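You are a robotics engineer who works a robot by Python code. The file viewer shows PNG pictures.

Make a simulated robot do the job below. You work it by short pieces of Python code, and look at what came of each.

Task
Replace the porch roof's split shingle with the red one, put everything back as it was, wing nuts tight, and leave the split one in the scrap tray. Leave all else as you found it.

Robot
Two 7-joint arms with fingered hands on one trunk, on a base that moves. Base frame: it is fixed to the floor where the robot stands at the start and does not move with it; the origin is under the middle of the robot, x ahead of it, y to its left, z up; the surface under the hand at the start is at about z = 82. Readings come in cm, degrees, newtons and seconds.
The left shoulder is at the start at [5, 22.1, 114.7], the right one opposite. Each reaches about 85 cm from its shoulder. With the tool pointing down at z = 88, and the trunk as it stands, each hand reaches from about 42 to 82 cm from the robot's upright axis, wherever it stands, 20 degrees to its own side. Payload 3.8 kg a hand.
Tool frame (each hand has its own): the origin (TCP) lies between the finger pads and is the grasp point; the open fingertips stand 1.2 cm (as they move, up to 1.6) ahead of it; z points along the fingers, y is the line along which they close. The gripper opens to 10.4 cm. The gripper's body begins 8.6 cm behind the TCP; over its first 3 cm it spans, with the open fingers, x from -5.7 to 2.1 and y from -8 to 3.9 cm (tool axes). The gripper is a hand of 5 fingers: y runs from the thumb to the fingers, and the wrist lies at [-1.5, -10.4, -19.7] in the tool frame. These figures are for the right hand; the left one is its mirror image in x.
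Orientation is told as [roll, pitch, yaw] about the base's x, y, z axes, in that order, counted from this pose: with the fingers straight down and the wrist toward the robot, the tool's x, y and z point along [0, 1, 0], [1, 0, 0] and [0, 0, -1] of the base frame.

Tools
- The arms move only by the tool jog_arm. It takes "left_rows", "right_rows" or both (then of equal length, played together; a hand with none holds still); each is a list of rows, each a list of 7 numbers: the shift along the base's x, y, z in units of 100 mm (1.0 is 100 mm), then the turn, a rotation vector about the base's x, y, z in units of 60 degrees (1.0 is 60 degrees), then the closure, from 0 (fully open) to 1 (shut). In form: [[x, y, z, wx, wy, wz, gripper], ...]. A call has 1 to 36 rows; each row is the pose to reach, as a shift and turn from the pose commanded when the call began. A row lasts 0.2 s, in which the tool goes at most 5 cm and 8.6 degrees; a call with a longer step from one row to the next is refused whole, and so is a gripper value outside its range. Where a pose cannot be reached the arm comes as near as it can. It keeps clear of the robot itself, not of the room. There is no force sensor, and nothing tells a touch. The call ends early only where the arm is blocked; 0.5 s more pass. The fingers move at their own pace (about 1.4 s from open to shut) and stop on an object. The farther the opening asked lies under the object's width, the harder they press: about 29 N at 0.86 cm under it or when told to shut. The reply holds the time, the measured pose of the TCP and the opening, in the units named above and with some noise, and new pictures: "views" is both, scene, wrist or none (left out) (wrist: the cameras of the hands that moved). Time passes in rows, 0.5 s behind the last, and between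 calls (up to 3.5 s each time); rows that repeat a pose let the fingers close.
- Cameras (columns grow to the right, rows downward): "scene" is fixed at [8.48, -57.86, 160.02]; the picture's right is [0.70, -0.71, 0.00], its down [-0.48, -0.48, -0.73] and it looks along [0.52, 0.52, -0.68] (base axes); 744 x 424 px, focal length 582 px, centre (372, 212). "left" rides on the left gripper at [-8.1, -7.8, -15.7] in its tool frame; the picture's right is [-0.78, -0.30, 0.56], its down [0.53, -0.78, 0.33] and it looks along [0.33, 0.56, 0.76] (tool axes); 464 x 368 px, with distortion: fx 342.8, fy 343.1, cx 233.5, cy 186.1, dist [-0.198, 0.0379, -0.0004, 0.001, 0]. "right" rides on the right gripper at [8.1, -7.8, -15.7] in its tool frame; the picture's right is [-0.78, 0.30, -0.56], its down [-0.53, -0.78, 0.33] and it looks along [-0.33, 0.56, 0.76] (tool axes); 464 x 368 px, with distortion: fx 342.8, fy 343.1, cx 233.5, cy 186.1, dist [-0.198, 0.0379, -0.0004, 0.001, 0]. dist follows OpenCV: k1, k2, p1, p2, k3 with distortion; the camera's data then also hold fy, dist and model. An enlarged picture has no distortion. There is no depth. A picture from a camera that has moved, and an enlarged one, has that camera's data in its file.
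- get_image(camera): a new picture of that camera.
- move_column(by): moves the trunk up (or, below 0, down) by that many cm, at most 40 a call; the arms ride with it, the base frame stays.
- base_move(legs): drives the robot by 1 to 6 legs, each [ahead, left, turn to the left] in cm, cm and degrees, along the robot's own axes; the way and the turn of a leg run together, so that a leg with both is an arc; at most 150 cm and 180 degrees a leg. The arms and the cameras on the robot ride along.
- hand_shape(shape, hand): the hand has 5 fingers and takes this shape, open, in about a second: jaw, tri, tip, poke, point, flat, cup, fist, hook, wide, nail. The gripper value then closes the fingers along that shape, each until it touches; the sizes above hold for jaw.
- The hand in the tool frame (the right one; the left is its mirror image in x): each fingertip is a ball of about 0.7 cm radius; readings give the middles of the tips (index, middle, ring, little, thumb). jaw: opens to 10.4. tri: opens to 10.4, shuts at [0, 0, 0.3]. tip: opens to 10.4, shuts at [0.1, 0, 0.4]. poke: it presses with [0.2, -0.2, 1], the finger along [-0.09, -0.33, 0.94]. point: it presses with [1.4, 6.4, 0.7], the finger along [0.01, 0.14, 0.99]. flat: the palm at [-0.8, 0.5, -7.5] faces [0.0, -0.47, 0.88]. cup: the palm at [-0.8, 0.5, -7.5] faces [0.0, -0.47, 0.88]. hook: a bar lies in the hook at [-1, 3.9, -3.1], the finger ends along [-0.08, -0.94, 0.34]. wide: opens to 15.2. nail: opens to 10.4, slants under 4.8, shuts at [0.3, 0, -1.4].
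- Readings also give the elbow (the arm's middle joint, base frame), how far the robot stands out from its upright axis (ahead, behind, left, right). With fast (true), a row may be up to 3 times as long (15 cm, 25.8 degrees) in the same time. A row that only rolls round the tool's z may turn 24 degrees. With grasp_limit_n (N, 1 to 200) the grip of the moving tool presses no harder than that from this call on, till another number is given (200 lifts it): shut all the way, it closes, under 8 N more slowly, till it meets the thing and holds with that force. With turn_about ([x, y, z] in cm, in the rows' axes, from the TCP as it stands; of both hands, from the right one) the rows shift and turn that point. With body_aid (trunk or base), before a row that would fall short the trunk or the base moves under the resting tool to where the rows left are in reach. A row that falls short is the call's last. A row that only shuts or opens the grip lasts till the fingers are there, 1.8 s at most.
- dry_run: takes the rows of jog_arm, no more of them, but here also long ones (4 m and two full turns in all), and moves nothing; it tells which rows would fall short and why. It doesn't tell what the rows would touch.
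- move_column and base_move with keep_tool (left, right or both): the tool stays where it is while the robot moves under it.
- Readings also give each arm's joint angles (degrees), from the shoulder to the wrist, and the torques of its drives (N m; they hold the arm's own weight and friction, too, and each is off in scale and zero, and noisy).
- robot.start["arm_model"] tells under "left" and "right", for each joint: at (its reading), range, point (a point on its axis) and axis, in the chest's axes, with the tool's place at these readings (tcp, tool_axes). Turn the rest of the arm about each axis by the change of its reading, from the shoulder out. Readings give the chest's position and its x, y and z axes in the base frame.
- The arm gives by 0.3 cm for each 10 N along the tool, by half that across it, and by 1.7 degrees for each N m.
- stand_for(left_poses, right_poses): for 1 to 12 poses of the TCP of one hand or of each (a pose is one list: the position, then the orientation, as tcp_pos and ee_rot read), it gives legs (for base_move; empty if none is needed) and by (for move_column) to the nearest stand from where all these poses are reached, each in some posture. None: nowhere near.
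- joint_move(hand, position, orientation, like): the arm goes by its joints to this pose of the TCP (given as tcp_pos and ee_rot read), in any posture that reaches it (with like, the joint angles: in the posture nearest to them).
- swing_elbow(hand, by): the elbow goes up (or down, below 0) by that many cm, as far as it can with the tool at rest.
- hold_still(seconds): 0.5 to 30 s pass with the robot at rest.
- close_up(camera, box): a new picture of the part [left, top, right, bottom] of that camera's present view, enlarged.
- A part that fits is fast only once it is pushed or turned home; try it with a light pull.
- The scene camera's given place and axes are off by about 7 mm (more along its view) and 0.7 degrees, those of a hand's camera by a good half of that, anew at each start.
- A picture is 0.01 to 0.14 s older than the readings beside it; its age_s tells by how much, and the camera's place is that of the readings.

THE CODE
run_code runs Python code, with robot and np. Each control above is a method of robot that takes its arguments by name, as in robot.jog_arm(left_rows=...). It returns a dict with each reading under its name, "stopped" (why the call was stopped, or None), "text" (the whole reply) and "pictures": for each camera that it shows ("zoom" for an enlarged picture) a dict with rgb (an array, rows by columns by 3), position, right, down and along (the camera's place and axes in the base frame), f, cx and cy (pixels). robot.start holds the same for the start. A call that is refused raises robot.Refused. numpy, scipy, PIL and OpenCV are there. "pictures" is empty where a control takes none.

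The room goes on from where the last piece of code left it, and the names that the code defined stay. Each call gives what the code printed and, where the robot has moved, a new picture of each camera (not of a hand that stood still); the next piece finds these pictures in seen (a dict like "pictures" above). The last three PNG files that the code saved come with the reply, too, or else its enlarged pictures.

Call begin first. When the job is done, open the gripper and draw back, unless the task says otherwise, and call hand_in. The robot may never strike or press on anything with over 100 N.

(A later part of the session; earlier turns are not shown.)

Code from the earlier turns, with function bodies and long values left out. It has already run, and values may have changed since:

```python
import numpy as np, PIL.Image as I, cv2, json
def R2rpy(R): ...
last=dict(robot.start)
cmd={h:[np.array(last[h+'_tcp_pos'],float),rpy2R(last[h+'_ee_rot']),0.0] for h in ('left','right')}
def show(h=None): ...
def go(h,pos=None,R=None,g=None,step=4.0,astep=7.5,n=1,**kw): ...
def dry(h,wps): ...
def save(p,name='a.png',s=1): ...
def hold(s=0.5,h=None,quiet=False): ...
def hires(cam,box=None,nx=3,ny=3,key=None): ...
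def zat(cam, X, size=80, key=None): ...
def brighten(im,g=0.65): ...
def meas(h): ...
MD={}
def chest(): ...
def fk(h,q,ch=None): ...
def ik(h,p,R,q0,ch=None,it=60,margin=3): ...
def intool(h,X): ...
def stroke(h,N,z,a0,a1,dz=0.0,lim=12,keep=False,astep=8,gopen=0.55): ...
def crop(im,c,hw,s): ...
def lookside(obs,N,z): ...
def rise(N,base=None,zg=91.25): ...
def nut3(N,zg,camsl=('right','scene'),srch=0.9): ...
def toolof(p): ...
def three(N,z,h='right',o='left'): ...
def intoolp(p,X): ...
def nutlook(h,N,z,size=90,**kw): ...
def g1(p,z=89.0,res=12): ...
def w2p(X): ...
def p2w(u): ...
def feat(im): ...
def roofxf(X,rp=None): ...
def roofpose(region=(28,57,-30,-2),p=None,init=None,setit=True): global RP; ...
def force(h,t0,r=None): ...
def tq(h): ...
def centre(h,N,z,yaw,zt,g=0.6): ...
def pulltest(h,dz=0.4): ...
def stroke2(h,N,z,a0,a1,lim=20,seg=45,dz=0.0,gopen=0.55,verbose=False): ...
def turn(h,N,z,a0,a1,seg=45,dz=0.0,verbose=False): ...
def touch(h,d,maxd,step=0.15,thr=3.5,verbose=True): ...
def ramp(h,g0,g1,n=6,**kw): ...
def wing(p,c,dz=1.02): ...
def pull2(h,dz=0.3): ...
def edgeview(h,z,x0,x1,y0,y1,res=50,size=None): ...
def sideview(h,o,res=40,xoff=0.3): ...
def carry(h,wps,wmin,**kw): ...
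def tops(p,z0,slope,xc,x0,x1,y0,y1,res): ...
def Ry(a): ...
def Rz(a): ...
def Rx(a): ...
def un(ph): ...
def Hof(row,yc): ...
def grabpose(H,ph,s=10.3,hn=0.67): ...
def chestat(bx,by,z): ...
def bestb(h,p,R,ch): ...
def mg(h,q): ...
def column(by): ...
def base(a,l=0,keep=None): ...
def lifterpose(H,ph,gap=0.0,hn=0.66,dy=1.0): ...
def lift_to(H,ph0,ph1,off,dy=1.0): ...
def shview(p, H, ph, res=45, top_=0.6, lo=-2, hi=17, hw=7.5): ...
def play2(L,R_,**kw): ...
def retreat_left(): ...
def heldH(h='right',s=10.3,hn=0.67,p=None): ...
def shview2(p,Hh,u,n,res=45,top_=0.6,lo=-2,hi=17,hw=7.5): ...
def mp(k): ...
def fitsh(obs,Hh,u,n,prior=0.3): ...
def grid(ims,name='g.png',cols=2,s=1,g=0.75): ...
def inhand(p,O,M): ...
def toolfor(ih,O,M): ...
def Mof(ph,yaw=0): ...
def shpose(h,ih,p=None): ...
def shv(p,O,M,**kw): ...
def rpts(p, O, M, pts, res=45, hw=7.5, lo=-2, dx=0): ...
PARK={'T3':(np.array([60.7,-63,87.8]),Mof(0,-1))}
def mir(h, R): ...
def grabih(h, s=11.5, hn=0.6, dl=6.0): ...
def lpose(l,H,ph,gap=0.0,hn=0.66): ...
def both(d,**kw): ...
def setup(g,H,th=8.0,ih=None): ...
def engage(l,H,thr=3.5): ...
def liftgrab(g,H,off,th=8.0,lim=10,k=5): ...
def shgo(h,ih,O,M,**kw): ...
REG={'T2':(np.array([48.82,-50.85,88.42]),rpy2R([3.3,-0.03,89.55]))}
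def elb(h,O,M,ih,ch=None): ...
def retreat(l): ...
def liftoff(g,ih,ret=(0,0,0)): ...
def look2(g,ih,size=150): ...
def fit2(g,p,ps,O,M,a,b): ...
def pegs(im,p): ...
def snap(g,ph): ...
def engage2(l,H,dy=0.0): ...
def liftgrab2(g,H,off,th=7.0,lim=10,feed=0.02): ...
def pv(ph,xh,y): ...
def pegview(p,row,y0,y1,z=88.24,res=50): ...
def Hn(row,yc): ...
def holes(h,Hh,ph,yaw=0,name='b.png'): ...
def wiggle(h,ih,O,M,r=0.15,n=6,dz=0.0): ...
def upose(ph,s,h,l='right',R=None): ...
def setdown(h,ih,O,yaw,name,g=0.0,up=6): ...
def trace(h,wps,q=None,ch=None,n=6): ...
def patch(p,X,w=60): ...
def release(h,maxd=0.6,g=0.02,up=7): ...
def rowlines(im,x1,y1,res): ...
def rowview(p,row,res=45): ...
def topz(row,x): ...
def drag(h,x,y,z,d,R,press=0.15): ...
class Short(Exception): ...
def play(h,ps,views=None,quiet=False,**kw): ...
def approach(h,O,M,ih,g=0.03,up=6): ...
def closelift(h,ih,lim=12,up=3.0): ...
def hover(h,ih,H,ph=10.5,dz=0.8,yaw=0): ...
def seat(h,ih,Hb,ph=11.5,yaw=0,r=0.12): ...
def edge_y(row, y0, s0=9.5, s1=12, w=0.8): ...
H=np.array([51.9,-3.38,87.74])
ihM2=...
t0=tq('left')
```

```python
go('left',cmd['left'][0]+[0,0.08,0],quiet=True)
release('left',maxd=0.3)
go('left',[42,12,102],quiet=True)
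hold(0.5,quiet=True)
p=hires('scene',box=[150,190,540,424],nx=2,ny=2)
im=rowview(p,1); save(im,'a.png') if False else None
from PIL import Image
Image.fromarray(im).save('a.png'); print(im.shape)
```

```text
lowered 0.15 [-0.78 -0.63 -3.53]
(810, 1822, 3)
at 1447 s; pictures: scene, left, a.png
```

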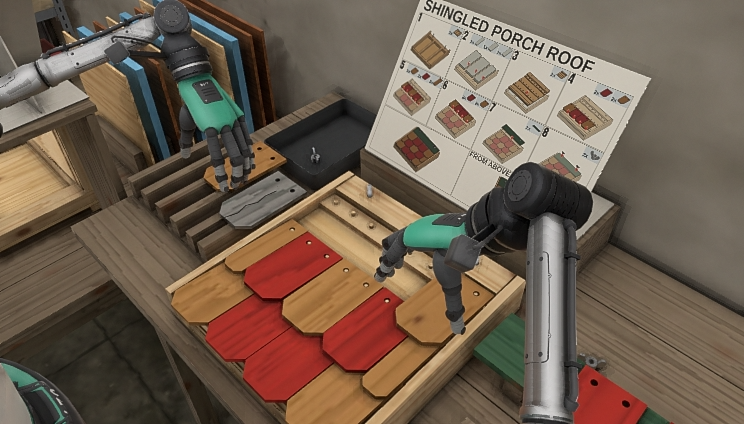

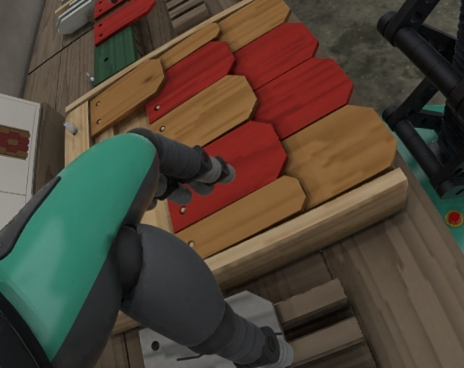

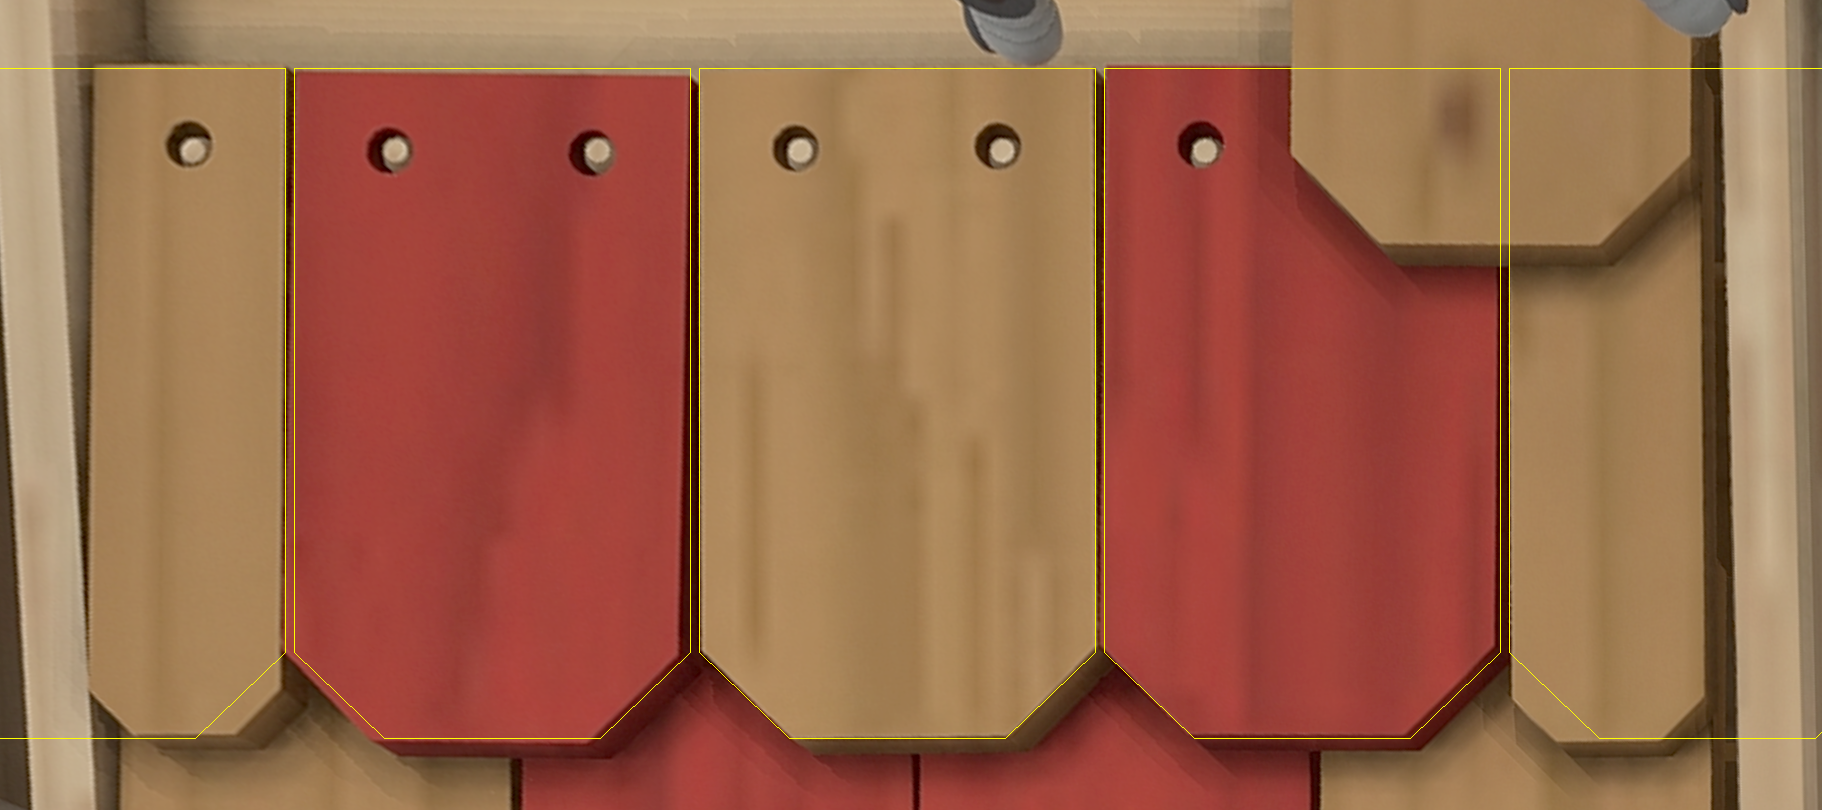

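```python
z1=zat('scene',[39,1,89],70); z2=zat('left',[39,1,89],100)
O,M=PARK['T1']; z3=zat('scene',O+7*M[:,0],150)
grid([z1['rgb'],z2['rgb'],shv(z3,O,M)],'a.png',cols=2)
print(PARK['T1'],REG['T1'])
ihg=grabih('left',s=11.3,hn=0.62,dl=3.5)
P,R=toolfor(ihg,O,M); print(P,R2rpy(R)); print(dry('left',[(P+[0,0,6],R),(P,R)]))
P2,R2=toolfor(ihg,Hn(0,1.0),Mof(11.5)); print(P2,R2rpy(R2)); print(dry('left',[(P2+[0,0,6],R2),(P2,R2)]))
show()
```

```text
(array([63.2 , 24.75, 86.9 ]), array([[-1.  , -0.02,  0.  ],
       [ 0.02, -1.  ,  0.  ],
       [ 0.  ,  0.  ,  1.  ]])) (array([51.44, 24.79, 87.43]), array([[ 1.  , -0.02, -0.03],
       [-0.02, -1.  , -0.01],
       [-0.03,  0.01, -1.  ]]))
[51.9  25.01 87.52] [ -3.5   0.  -91.3]
left hand would fall short: row 2 (row 2: the arm is stretched; short by 5.2 cm and 0.0 degrees; the last pose is in reach with the trunk moved by -15.0 cm; with body_aid the robot looks for a place from which the rows are in reach)
left fingertips at the last pose, as now bent (base frame): [[51.1, 19.5, 87.2], [52.8, 19.3, 87.2], [54.5, 19.2, 87.4], [56.1, 19.4, 89.2], [51.9, 31.0, 87.4]]
[51.45  1.   90.6 ] [-15.   0. -90.]
every row is in reach
left fingertips at the last pose, as now bent (base frame): [[50.7, -4.5, 90.4], [52.4, -4.7, 90.1], [54.1, -4.8, 89.9], [56.0, -4.5, 91.3], [51.3, 7.0, 90.4]]
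left pos [41.96, 12.18, 101.99] rot [-12.8, 0.7, -89.7] w 9.52 q [90.4, 60.8, -72.4, 81.8, 123.4, -96.5, -59.3] err [-0.04  0.18 -0.01] t 1446.3
right pos [43.99, -29.97, 103.93] rot [10.0, 0.4, 90.0] w 9.9 q [81.9, 43.4, -55.8, 85.0, 110.6, -94.4, -42.8] err [-0.01  0.03 -0.07] t 1446.3
at 1453 s; pictures: scene, a.png
```

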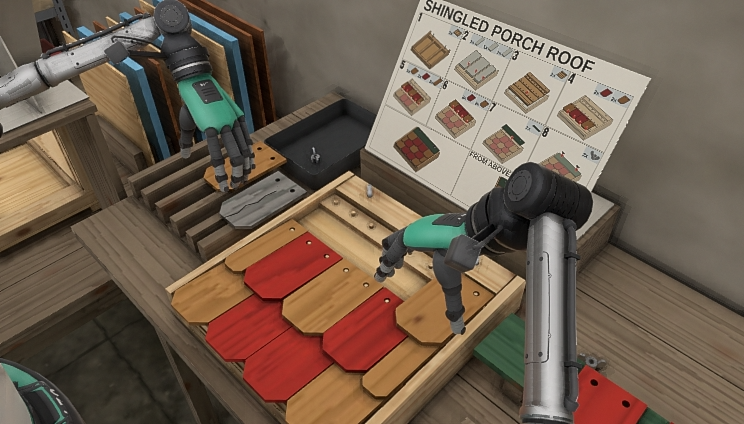

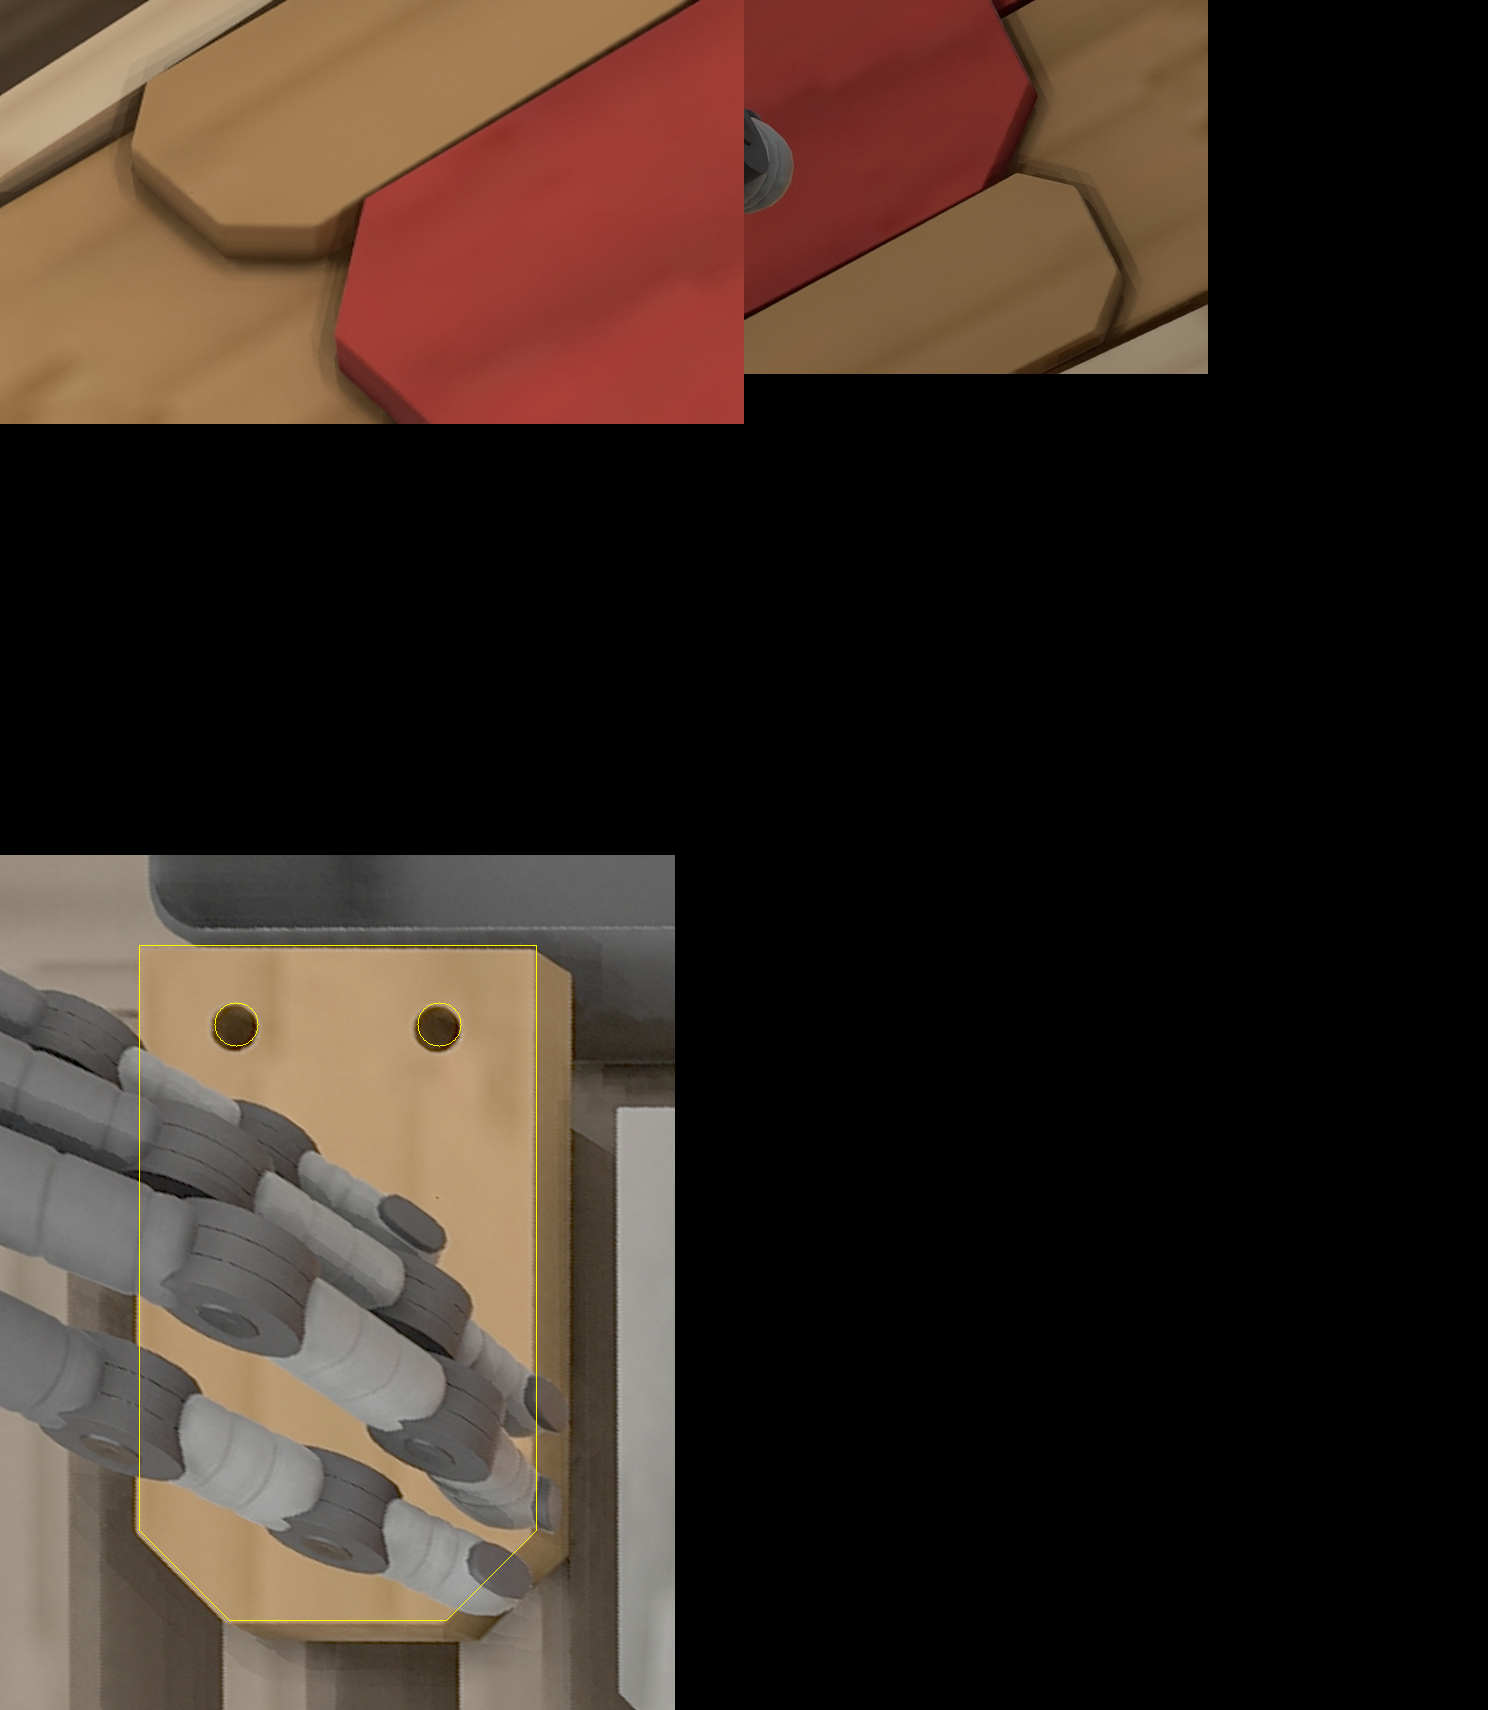

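```python
for bx,by,z in [(0,-15.3,116),(2,-15.3,116),(2,-12,116),(0,-12,116),(0,-10,116),(3,-12,114),(0,-12,112)]:
    ch=chestat(bx,by,z); out=[]
    for (pp,RR) in [(P,R),(P+[0,0,8],R),(P2,R2)]:
        q,e=ik('left',pp,RR,last['left_joint angles'],ch)
        out.append((np.round(q).astype(int).tolist(),round(e,2),np.round(fk('left',q,ch)[2][3],0).tolist()))
    print(bx,by,z); [print('   ',o) for o in out]
print(MD['left']['rng'].tolist())
```

```text
0 -15.3 116
    ([80, 55, -75, 51, 118, -93, -97], np.float64(0.0), [23.0, 29.0, 111.0])
    ([88, 57, -73, 54, 117, -100, -90], np.float64(0.02), [22.0, 30.0, 113.0])
    ([84, 42, -78, 70, 119, -84, -60], np.float64(0.0), [28.0, 24.0, 110.0])
2 -15.3 116
    ([79, 61, -75, 59, 120, -90, -95], np.float64(0.0), [22.0, 31.0, 111.0])
    ([86, 63, -72, 62, 119, -98, -88], np.float64(0.01), [22.0, 31.0, 113.0])
    ([83, 45, -78, 77, 119, -82, -58], np.float64(0.0), [28.0, 26.0, 110.0])
2 -12 116
    ([78, 62, -75, 66, 120, -87, -90], np.float64(0.01), [22.0, 34.0, 111.0])
    ([86, 63, -72, 68, 120, -94, -83], np.float64(0.0), [22.0, 35.0, 113.0])
    ([83, 42, -79, 78, 118, -80, -54], np.float64(0.0), [29.0, 28.0, 110.0])
0 -12 116
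    ([80, 57, -75, 58, 119, -89, -91], np.float64(0.0), [22.0, 33.0, 111.0])
    ([87, 58, -73, 61, 118, -96, -85], np.float64(0.0), [22.0, 33.0, 113.0])
    ([84, 38, -78, 71, 118, -82, -57], np.float64(0.0), [28.0, 26.0, 110.0])
0 -10 116
    ([79, 57, -75, 62, 119, -87, -88], np.float64(0.01), [22.0, 35.0, 110.0])
    ([86, 58, -73, 65, 119, -94, -82], np.float64(0.0), [22.0, 35.0, 113.0])
    ([84, 36, -79, 71, 117, -80, -55], np.float64(0.01), [29.0, 27.0, 110.0])
3 -12 114
    ([80, 66, -74, 72, 120, -87, -87], np.float64(0.0), [22.0, 36.0, 109.0])
    ([88, 67, -71, 74, 121, -96, -80], np.float64(0.0), [22.0, 36.0, 112.0])
    ([85, 45, -77, 84, 118, -80, -51], np.float64(0.0), [30.0, 29.0, 109.0])
0 -12 112
    ([84, 61, -72, 65, 119, -92, -86], np.float64(0.0), [22.0, 34.0, 108.0])
    ([92, 61, -70, 66, 119, -100, -80], np.float64(0.0), [22.0, 34.0, 110.0])
    ([89, 41, -76, 77, 118, -84, -52], np.float64(0.0), [29.0, 27.0, 107.0])
[[-66.0, 170.0], [-23.0, 147.0], [-147.0, 147.0], [2.0, 144.0], [-164.0, 164.0], [-115.0, 115.0], [-172.0, 172.0]]
at 1453 s; pictures: none, as the robot has not moved
```

```python
base(6.2,2.3)
go('right',[44,-36,104],quiet=True)
O,M=PARK['T1']; P,R=toolfor(ihg,O,M)
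print(dry('left',[(P+[0,0,6],R),(P,R)]))
go('left',[50,20,100],R,g=0.07,quiet=True); print(last['left_elbow'])
p=approach('left',O,M,ihg,g=0.07); print(last['left_fingertips'])
```

```text
base [0.94, -13.29, -0.1] chest [1.86, -13.19, 116.61] elbows [22.46, 32.96, 115.12] [28.2, -53.83, 111.83]
every row is in reach
left fingertips at the last pose, as now bent (base frame): [[51.1, 19.5, 87.3], [52.8, 19.3, 87.3], [54.5, 19.1, 87.5], [56.1, 19.4, 89.3], [51.9, 31.0, 87.5]]
[20.63, 34.17, 114.52]
F [ 0.26 -0.15 -0.91] err [-0.1  -0.07  0.25] cam [-0.14  0.1   0.2 ] [22.09, 32.66, 110.95] 60.9
[[-0.61, 5.1, 0.51], [1.06, 5.52, 0.38], [2.78, 5.55, -0.01], [4.34, 5.51, -1.79], [0.0, -5.56, 0.25]]
at 1466 s; pictures: scene, right, left, a.png
```

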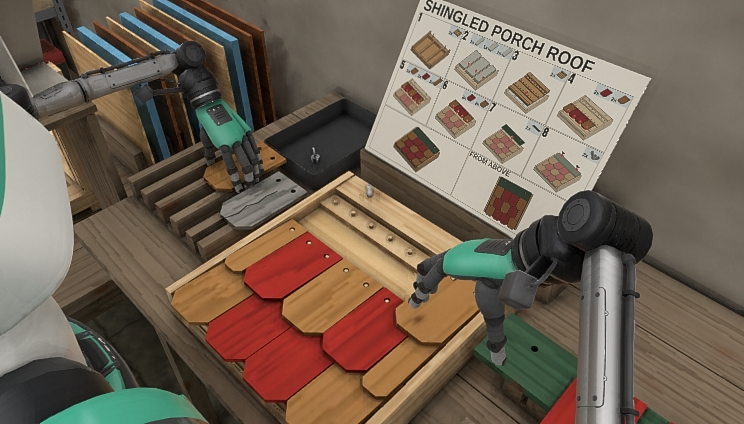

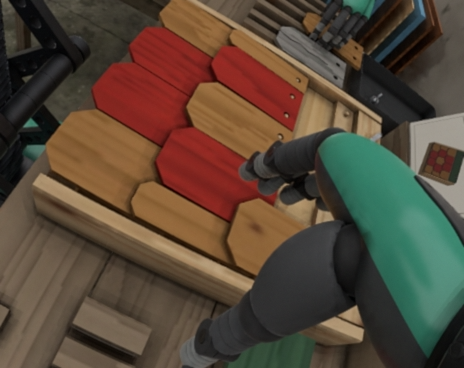

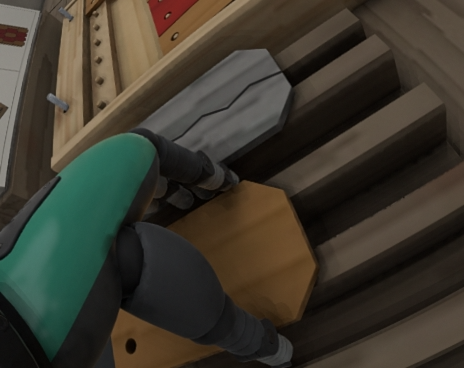

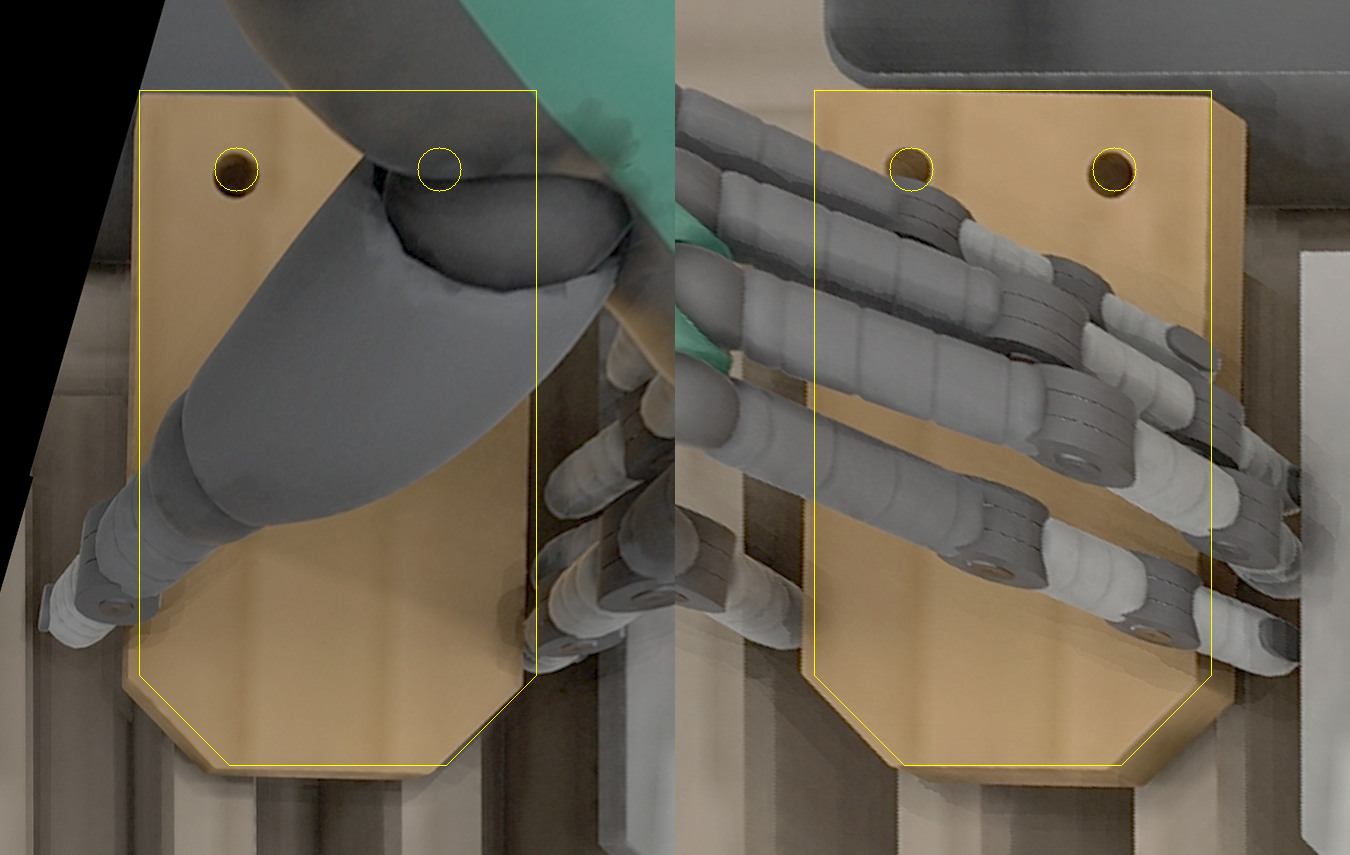

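```python
go('left',cmd['left'][0]+[0.05,0.15,-0.15],quiet=True); print(meas('left')[0]-P)
p,ps,O,M=closelift('left',ihg,up=3.0)
```

```text
[-0.15  0.15  0.08]
9.09 [[-0.61, 5.1, 0.51], [1.13, 4.93, 0.36], [2.76, 4.89, -0.02], [4.26, 4.94, -1.47], [-0.1, -5.01, 0.43]]
9.03
at 1471 s; pictures: scene, left, a.png
```

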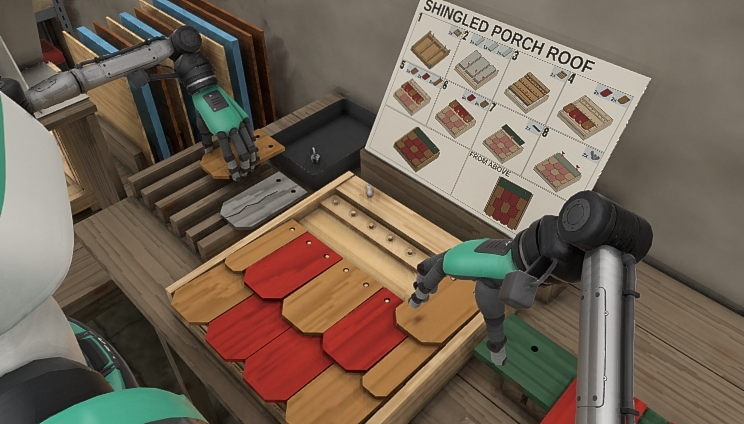

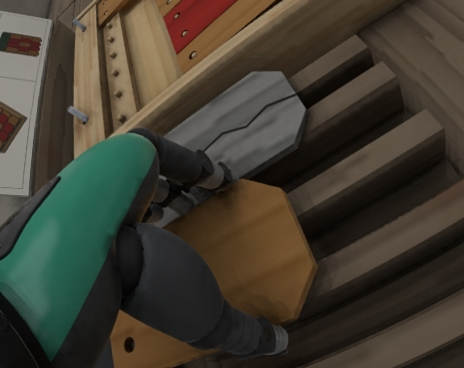

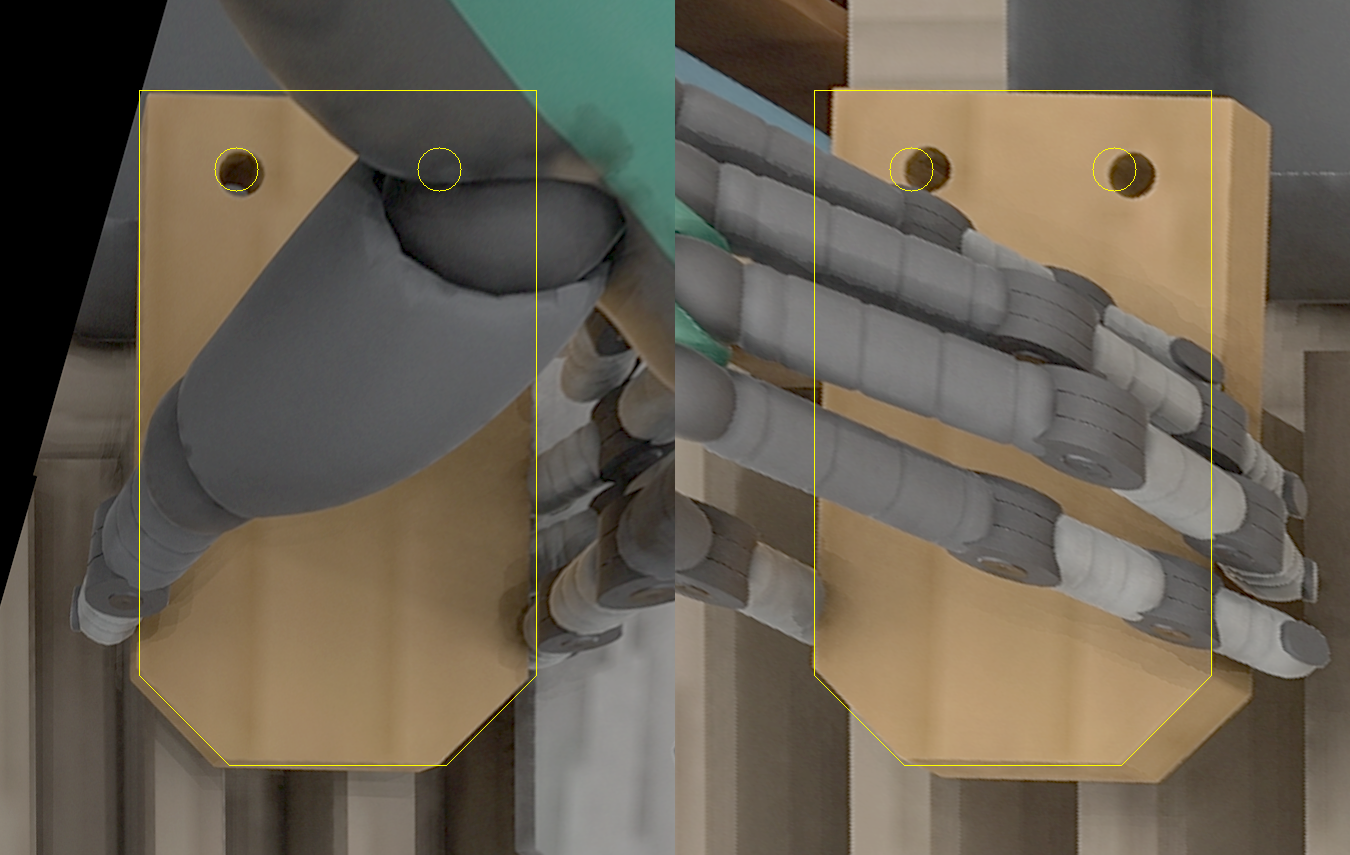

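```python
HT1=Hn(0,1.0)
carry('left',[toolfor(ihg,np.array([62.0,24.5,93.0]),Mof(3,0)),toolfor(ihg,np.array([61.5,1.0,93.0]),Mof(8,0)),toolfor(ihg,HT1+[-0.3,0,3.6],Mof(11,0))],7.8,step=3)
hold(0.7,quiet=True)
p,ps,O,M=look2('left',ihg)
```

```text
carried [51.05  1.04 94.51] [-14.4, 0.0, -90.1] 9.03
at 1475 s; pictures: scene, left, a.png
```

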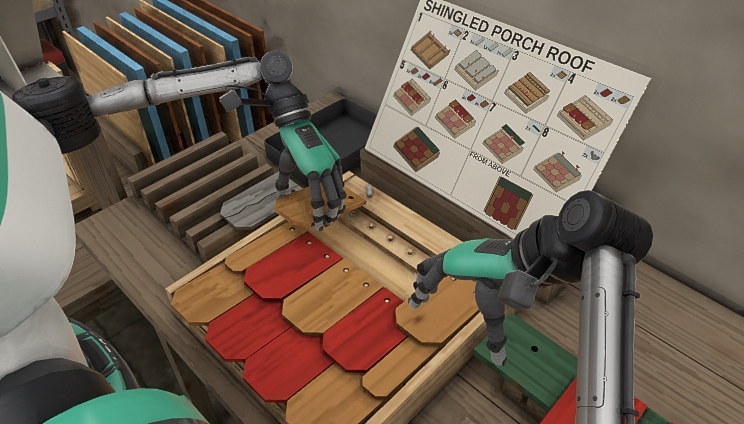

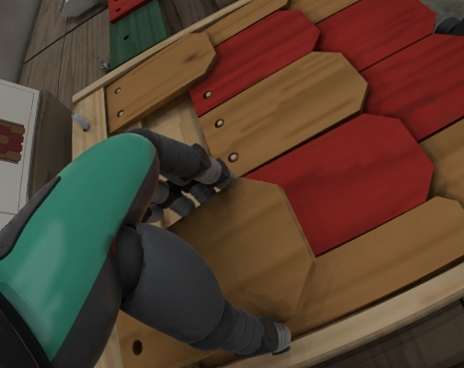

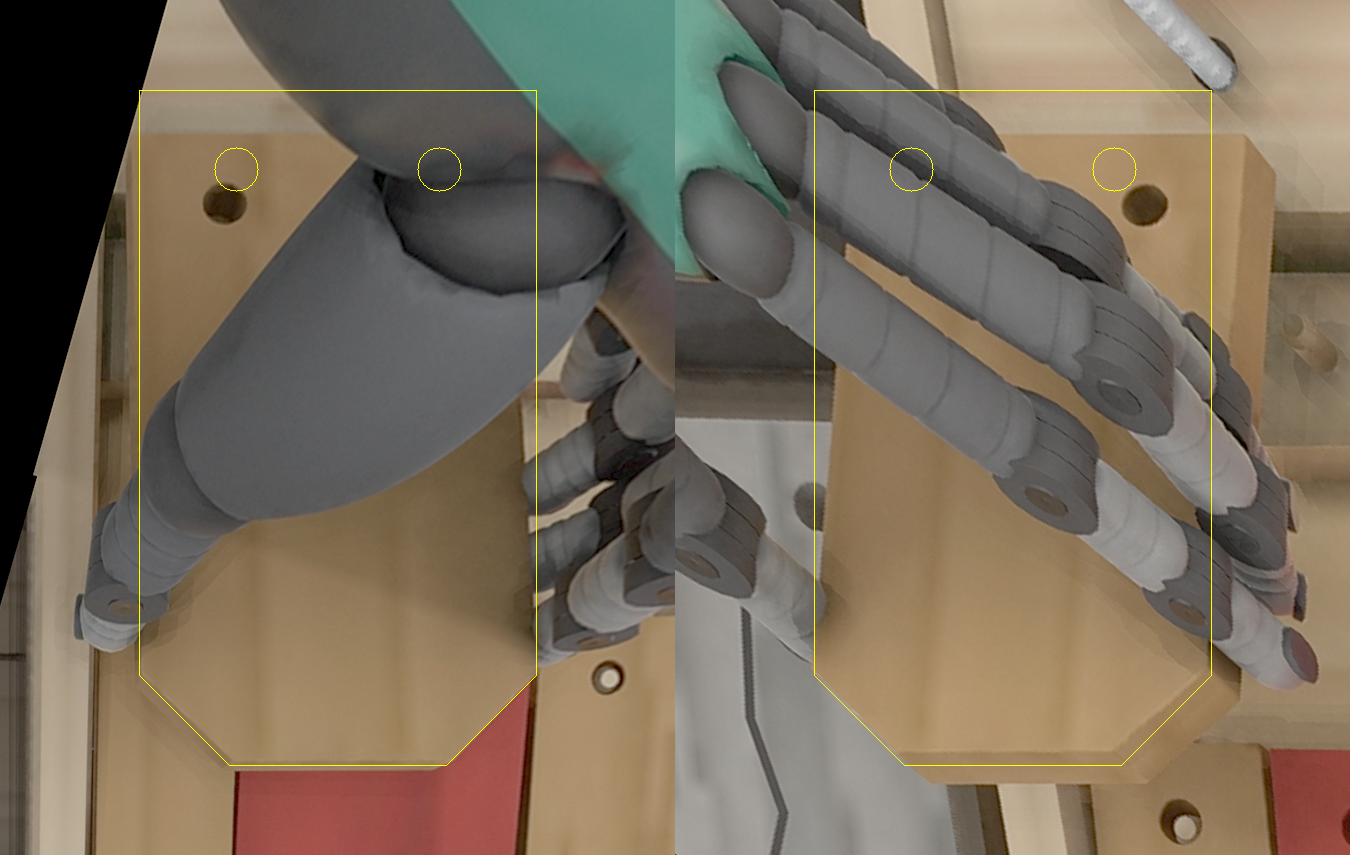

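```python
ihT1=fit2('left',p,ps,O,M,dict(hl=(127,134),ol=(224,203),sr=(537,673),tr=(447,765)),{'hr':(1243,134),'or':(1144,205),'tl':(893,751),'tr':(1117,752),'sr':(1207,667)})
print(R2rpy(toolfor(ihT1,HT1,Mof(11))[1]),toolfor(ihT1,HT1,Mof(11))[0])
p_,ps_,O_,M_=look2('left',ihT1)
```

```text
shift (to tail, right, up) [-0.01 -0.02 -0.16] turn (roll, pitch+ = tail down, yaw) [-0.21 -4.12  0.46] res [0.03 0.05 0.04 0.13 0.03 0.01 0.07 0.1  0.05]
O [61.8   1.13 90.97] pitch 14.854993621333941 ih [11.33 -0.1   0.81]
[-10.38  -0.28 -90.42] [51.4   1.   90.57]
at 1475 s; pictures: a.png
```

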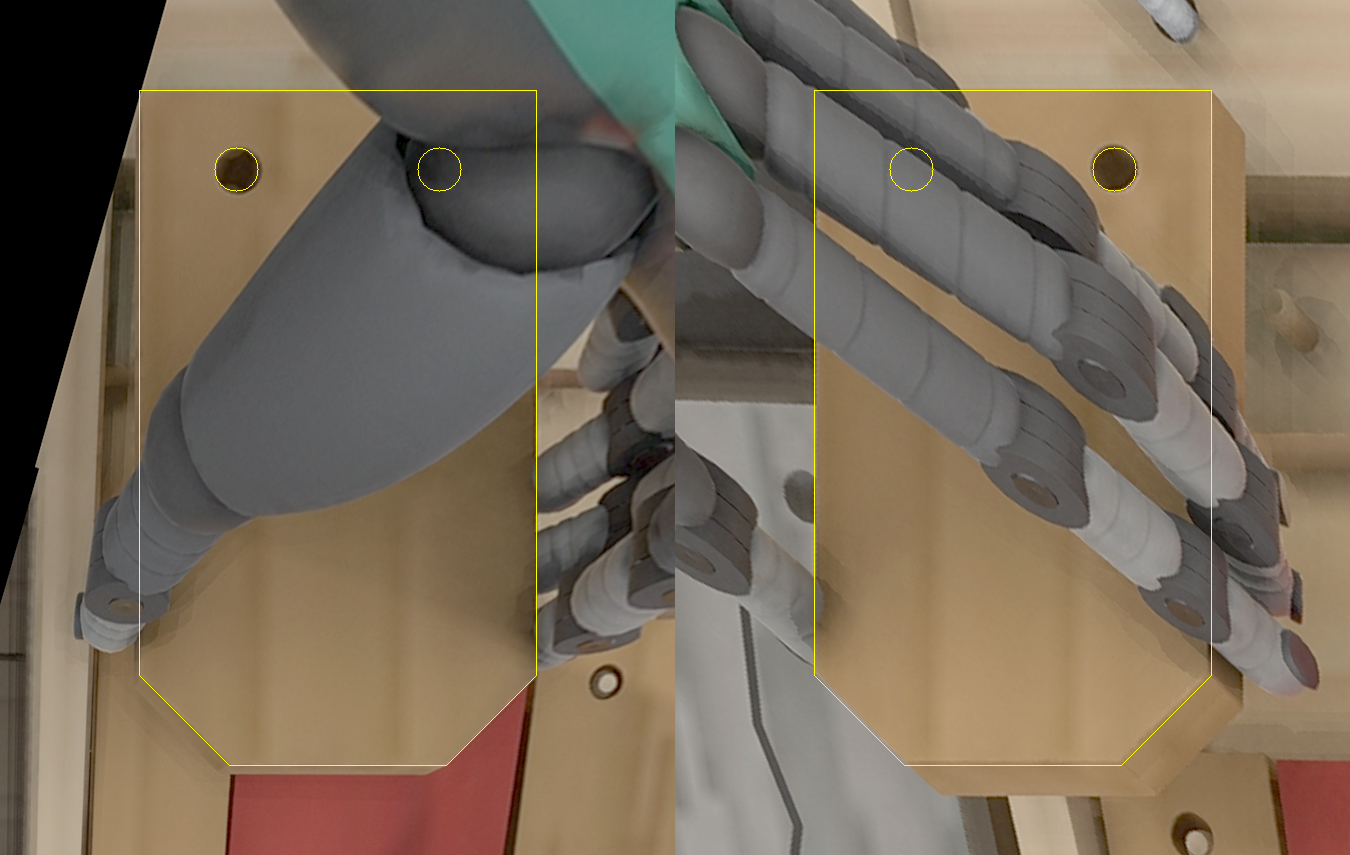

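```python
print(dry('left',[toolfor(ihT1,HT1+[0,0,2],Mof(11)),toolfor(ihT1,HT1,Mof(11))]))
p,ps,O,M=hover('left',ihT1,HT1+[-0.2,0,0],ph=10.5,dz=0.8)
```

```text
every row is in reach
left fingertips at the last pose, as now bent (base frame): [[50.6, -3.9, 90.4], [52.3, -3.8, 90.2], [54.0, -3.8, 90.2], [55.8, -3.9, 91.5], [51.2, 6.1, 90.4]]
by camera [-0.11  0.04  0.15] by reading [-0.07  0.05  0.18] 8.78
at 1478 s; pictures: scene, left, b.png
```

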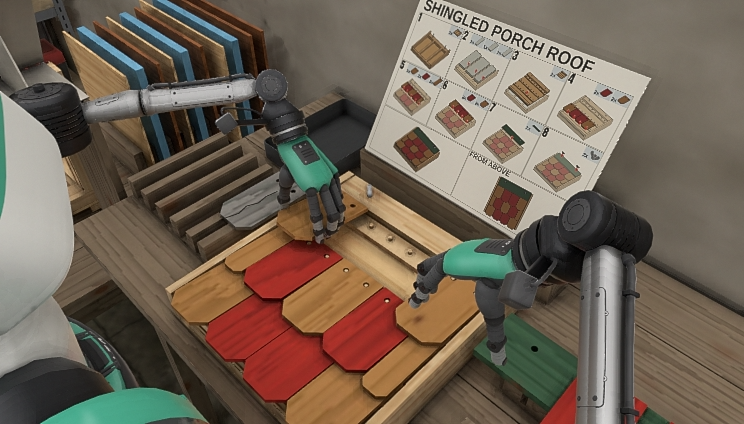

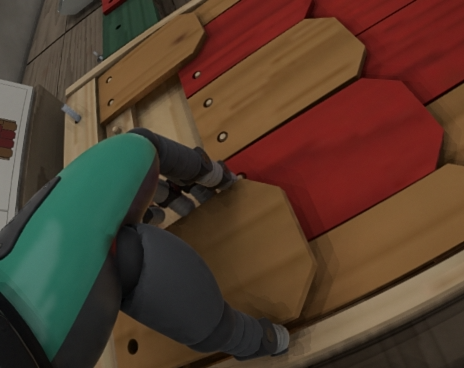

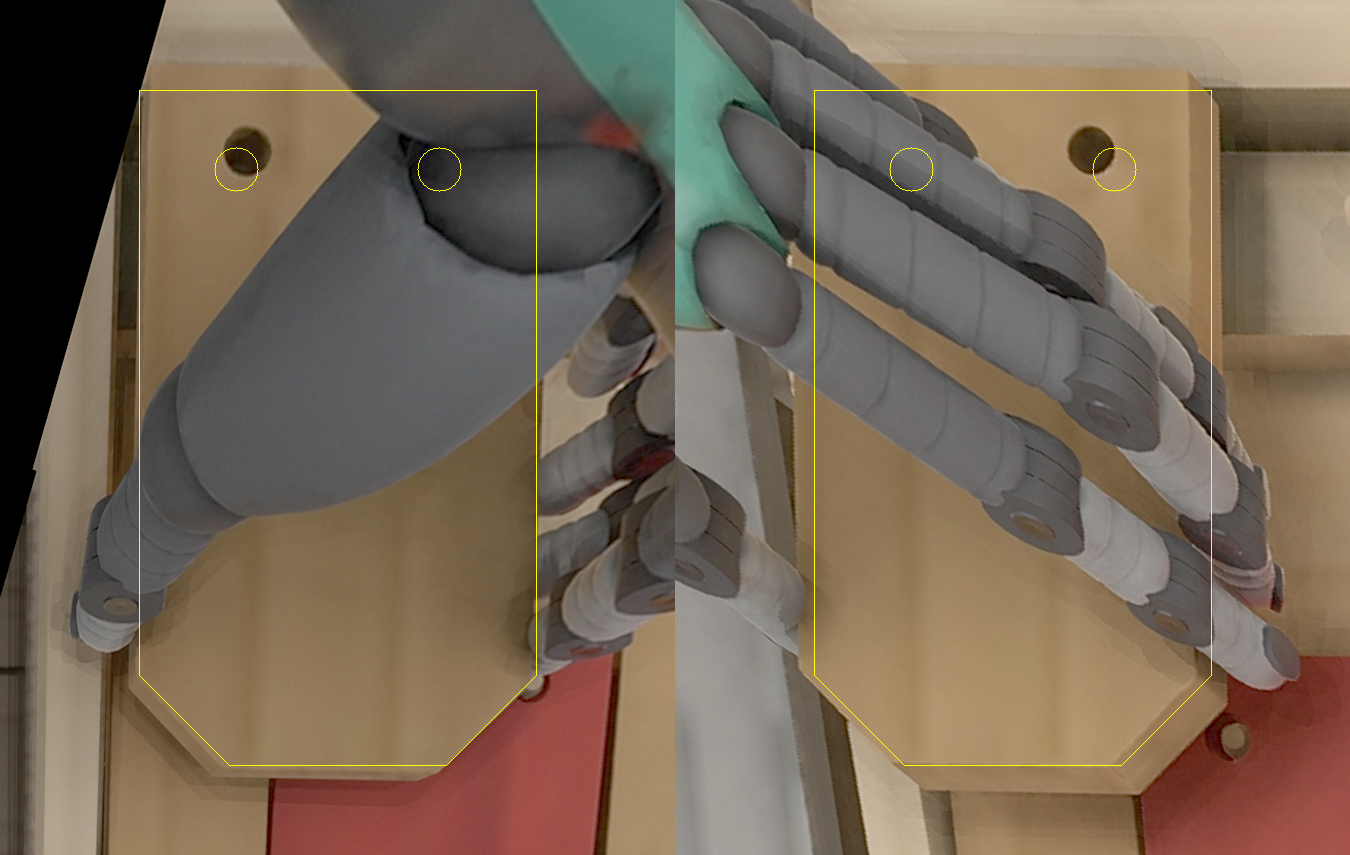

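```python
ihx=fit2('left',p,ps,O,M,dict(hl=(151,64),ol=(247,150),sl=(136,677),tl=(226,767),tr=(443,767)),{'hr':(1188,71),'or':(1091,150),'tl':(888,760),'tr':(1108,762),'sr':(1197,674),'sl':(799,670)})
z1=zat('scene',[62.4,-2,88.9],60); z2=zat('left',[61.5,5,89],90)
grid([z1['rgb'],brighten(z2['rgb'],0.7)],'b.png',cols=2)
```

```text
shift (to tail, right, up) [ 0.12 -0.06  0.3 ] turn (roll, pitch+ = tail down, yaw) [ 0.31  1.39 -0.74] res [0.07 0.04 0.06 0.   0.07 0.05 0.04 0.05 0.07 0.03 0.02]
O [62.18  0.93 89.1 ] pitch 9.104265602746755 ih [11.36  0.01  0.38]
at 1478 s; pictures: a.png, b.png
```

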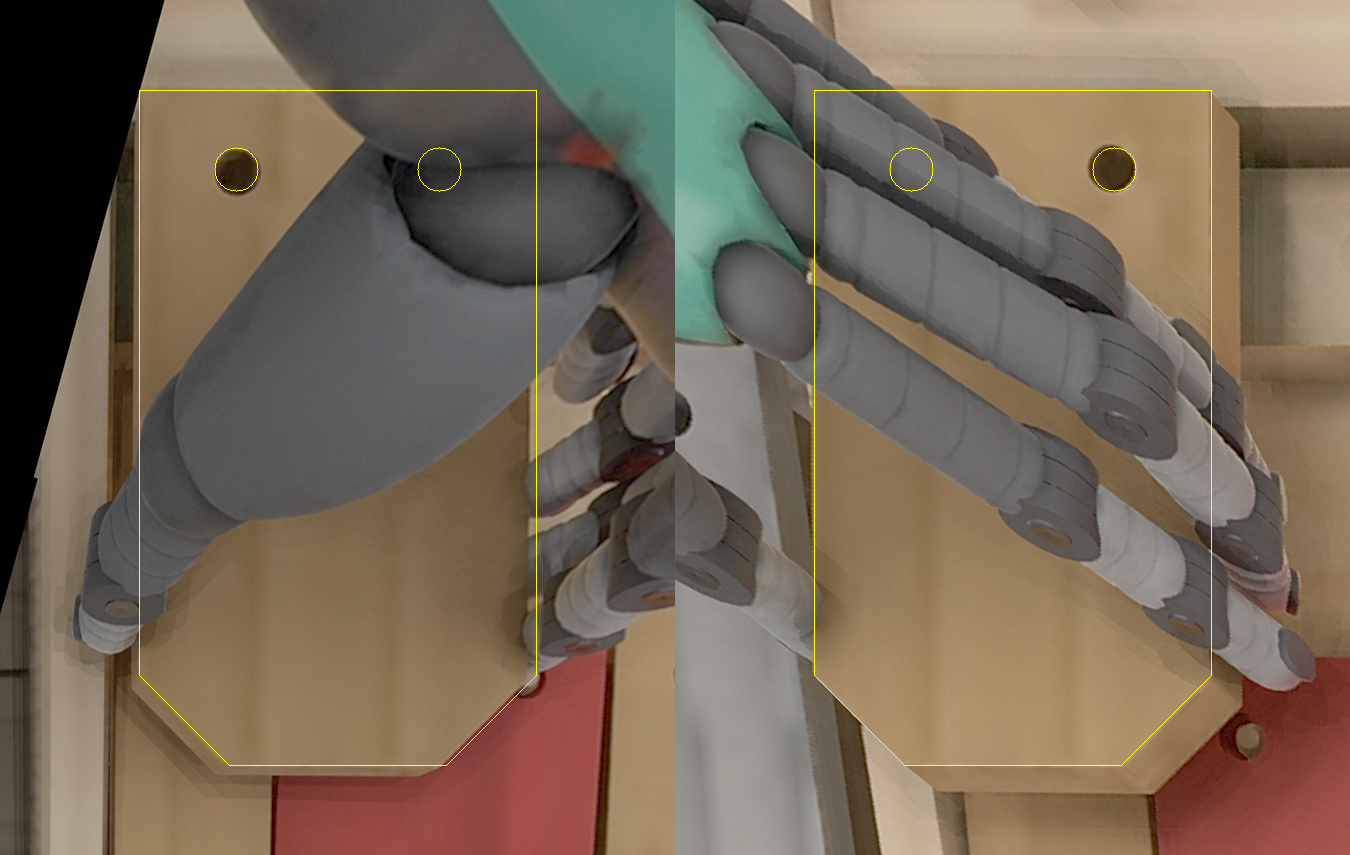

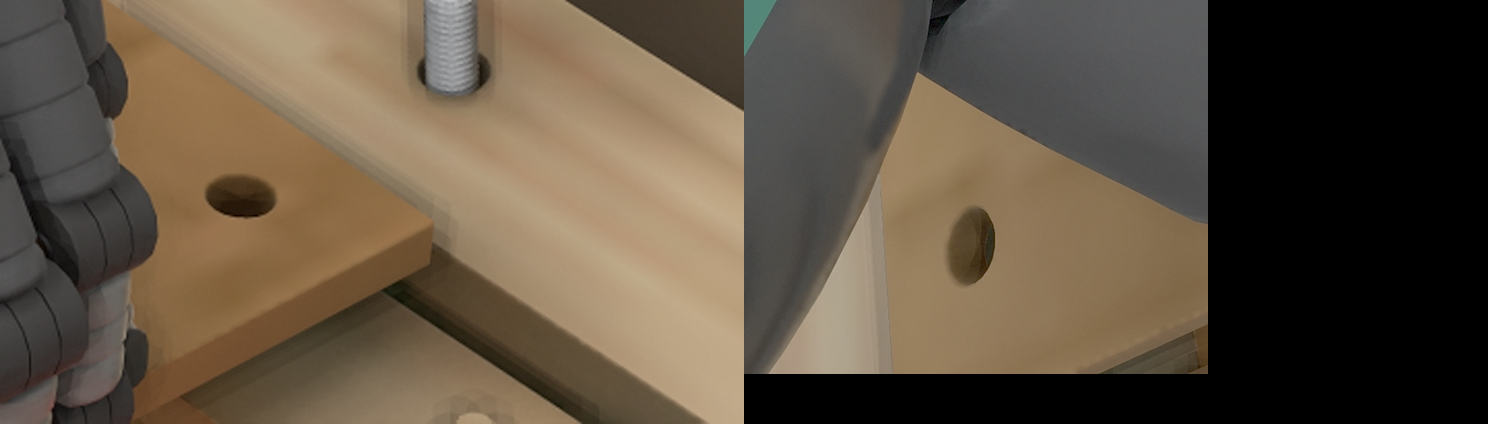

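```python
ihT1=ihx
H=HT1+[-0.1,0,0]
shgo('left',ihT1,H+[0,0,0.8],Mof(10.5),step=0.4); hold(0.7,quiet=True)
p=hires('left',nx=2,ny=2); O,M=H+[0,0,0.8],Mof(10.5); print('by camera',shpose('left',ihT1,p)[0]-O,'by reading',shpose('left',ihT1)[0]-O,last['left_grip_width'])
ps=zat('scene',O+7*M[:,0],150); grid([shv(p,O,M),shv(ps,O,M)],'b.png')
```

```text
by camera [-0.07 -0.03  0.34] by reading [-0.04  0.17  0.47] 8.68
at 1479 s; pictures: scene, b.png
```

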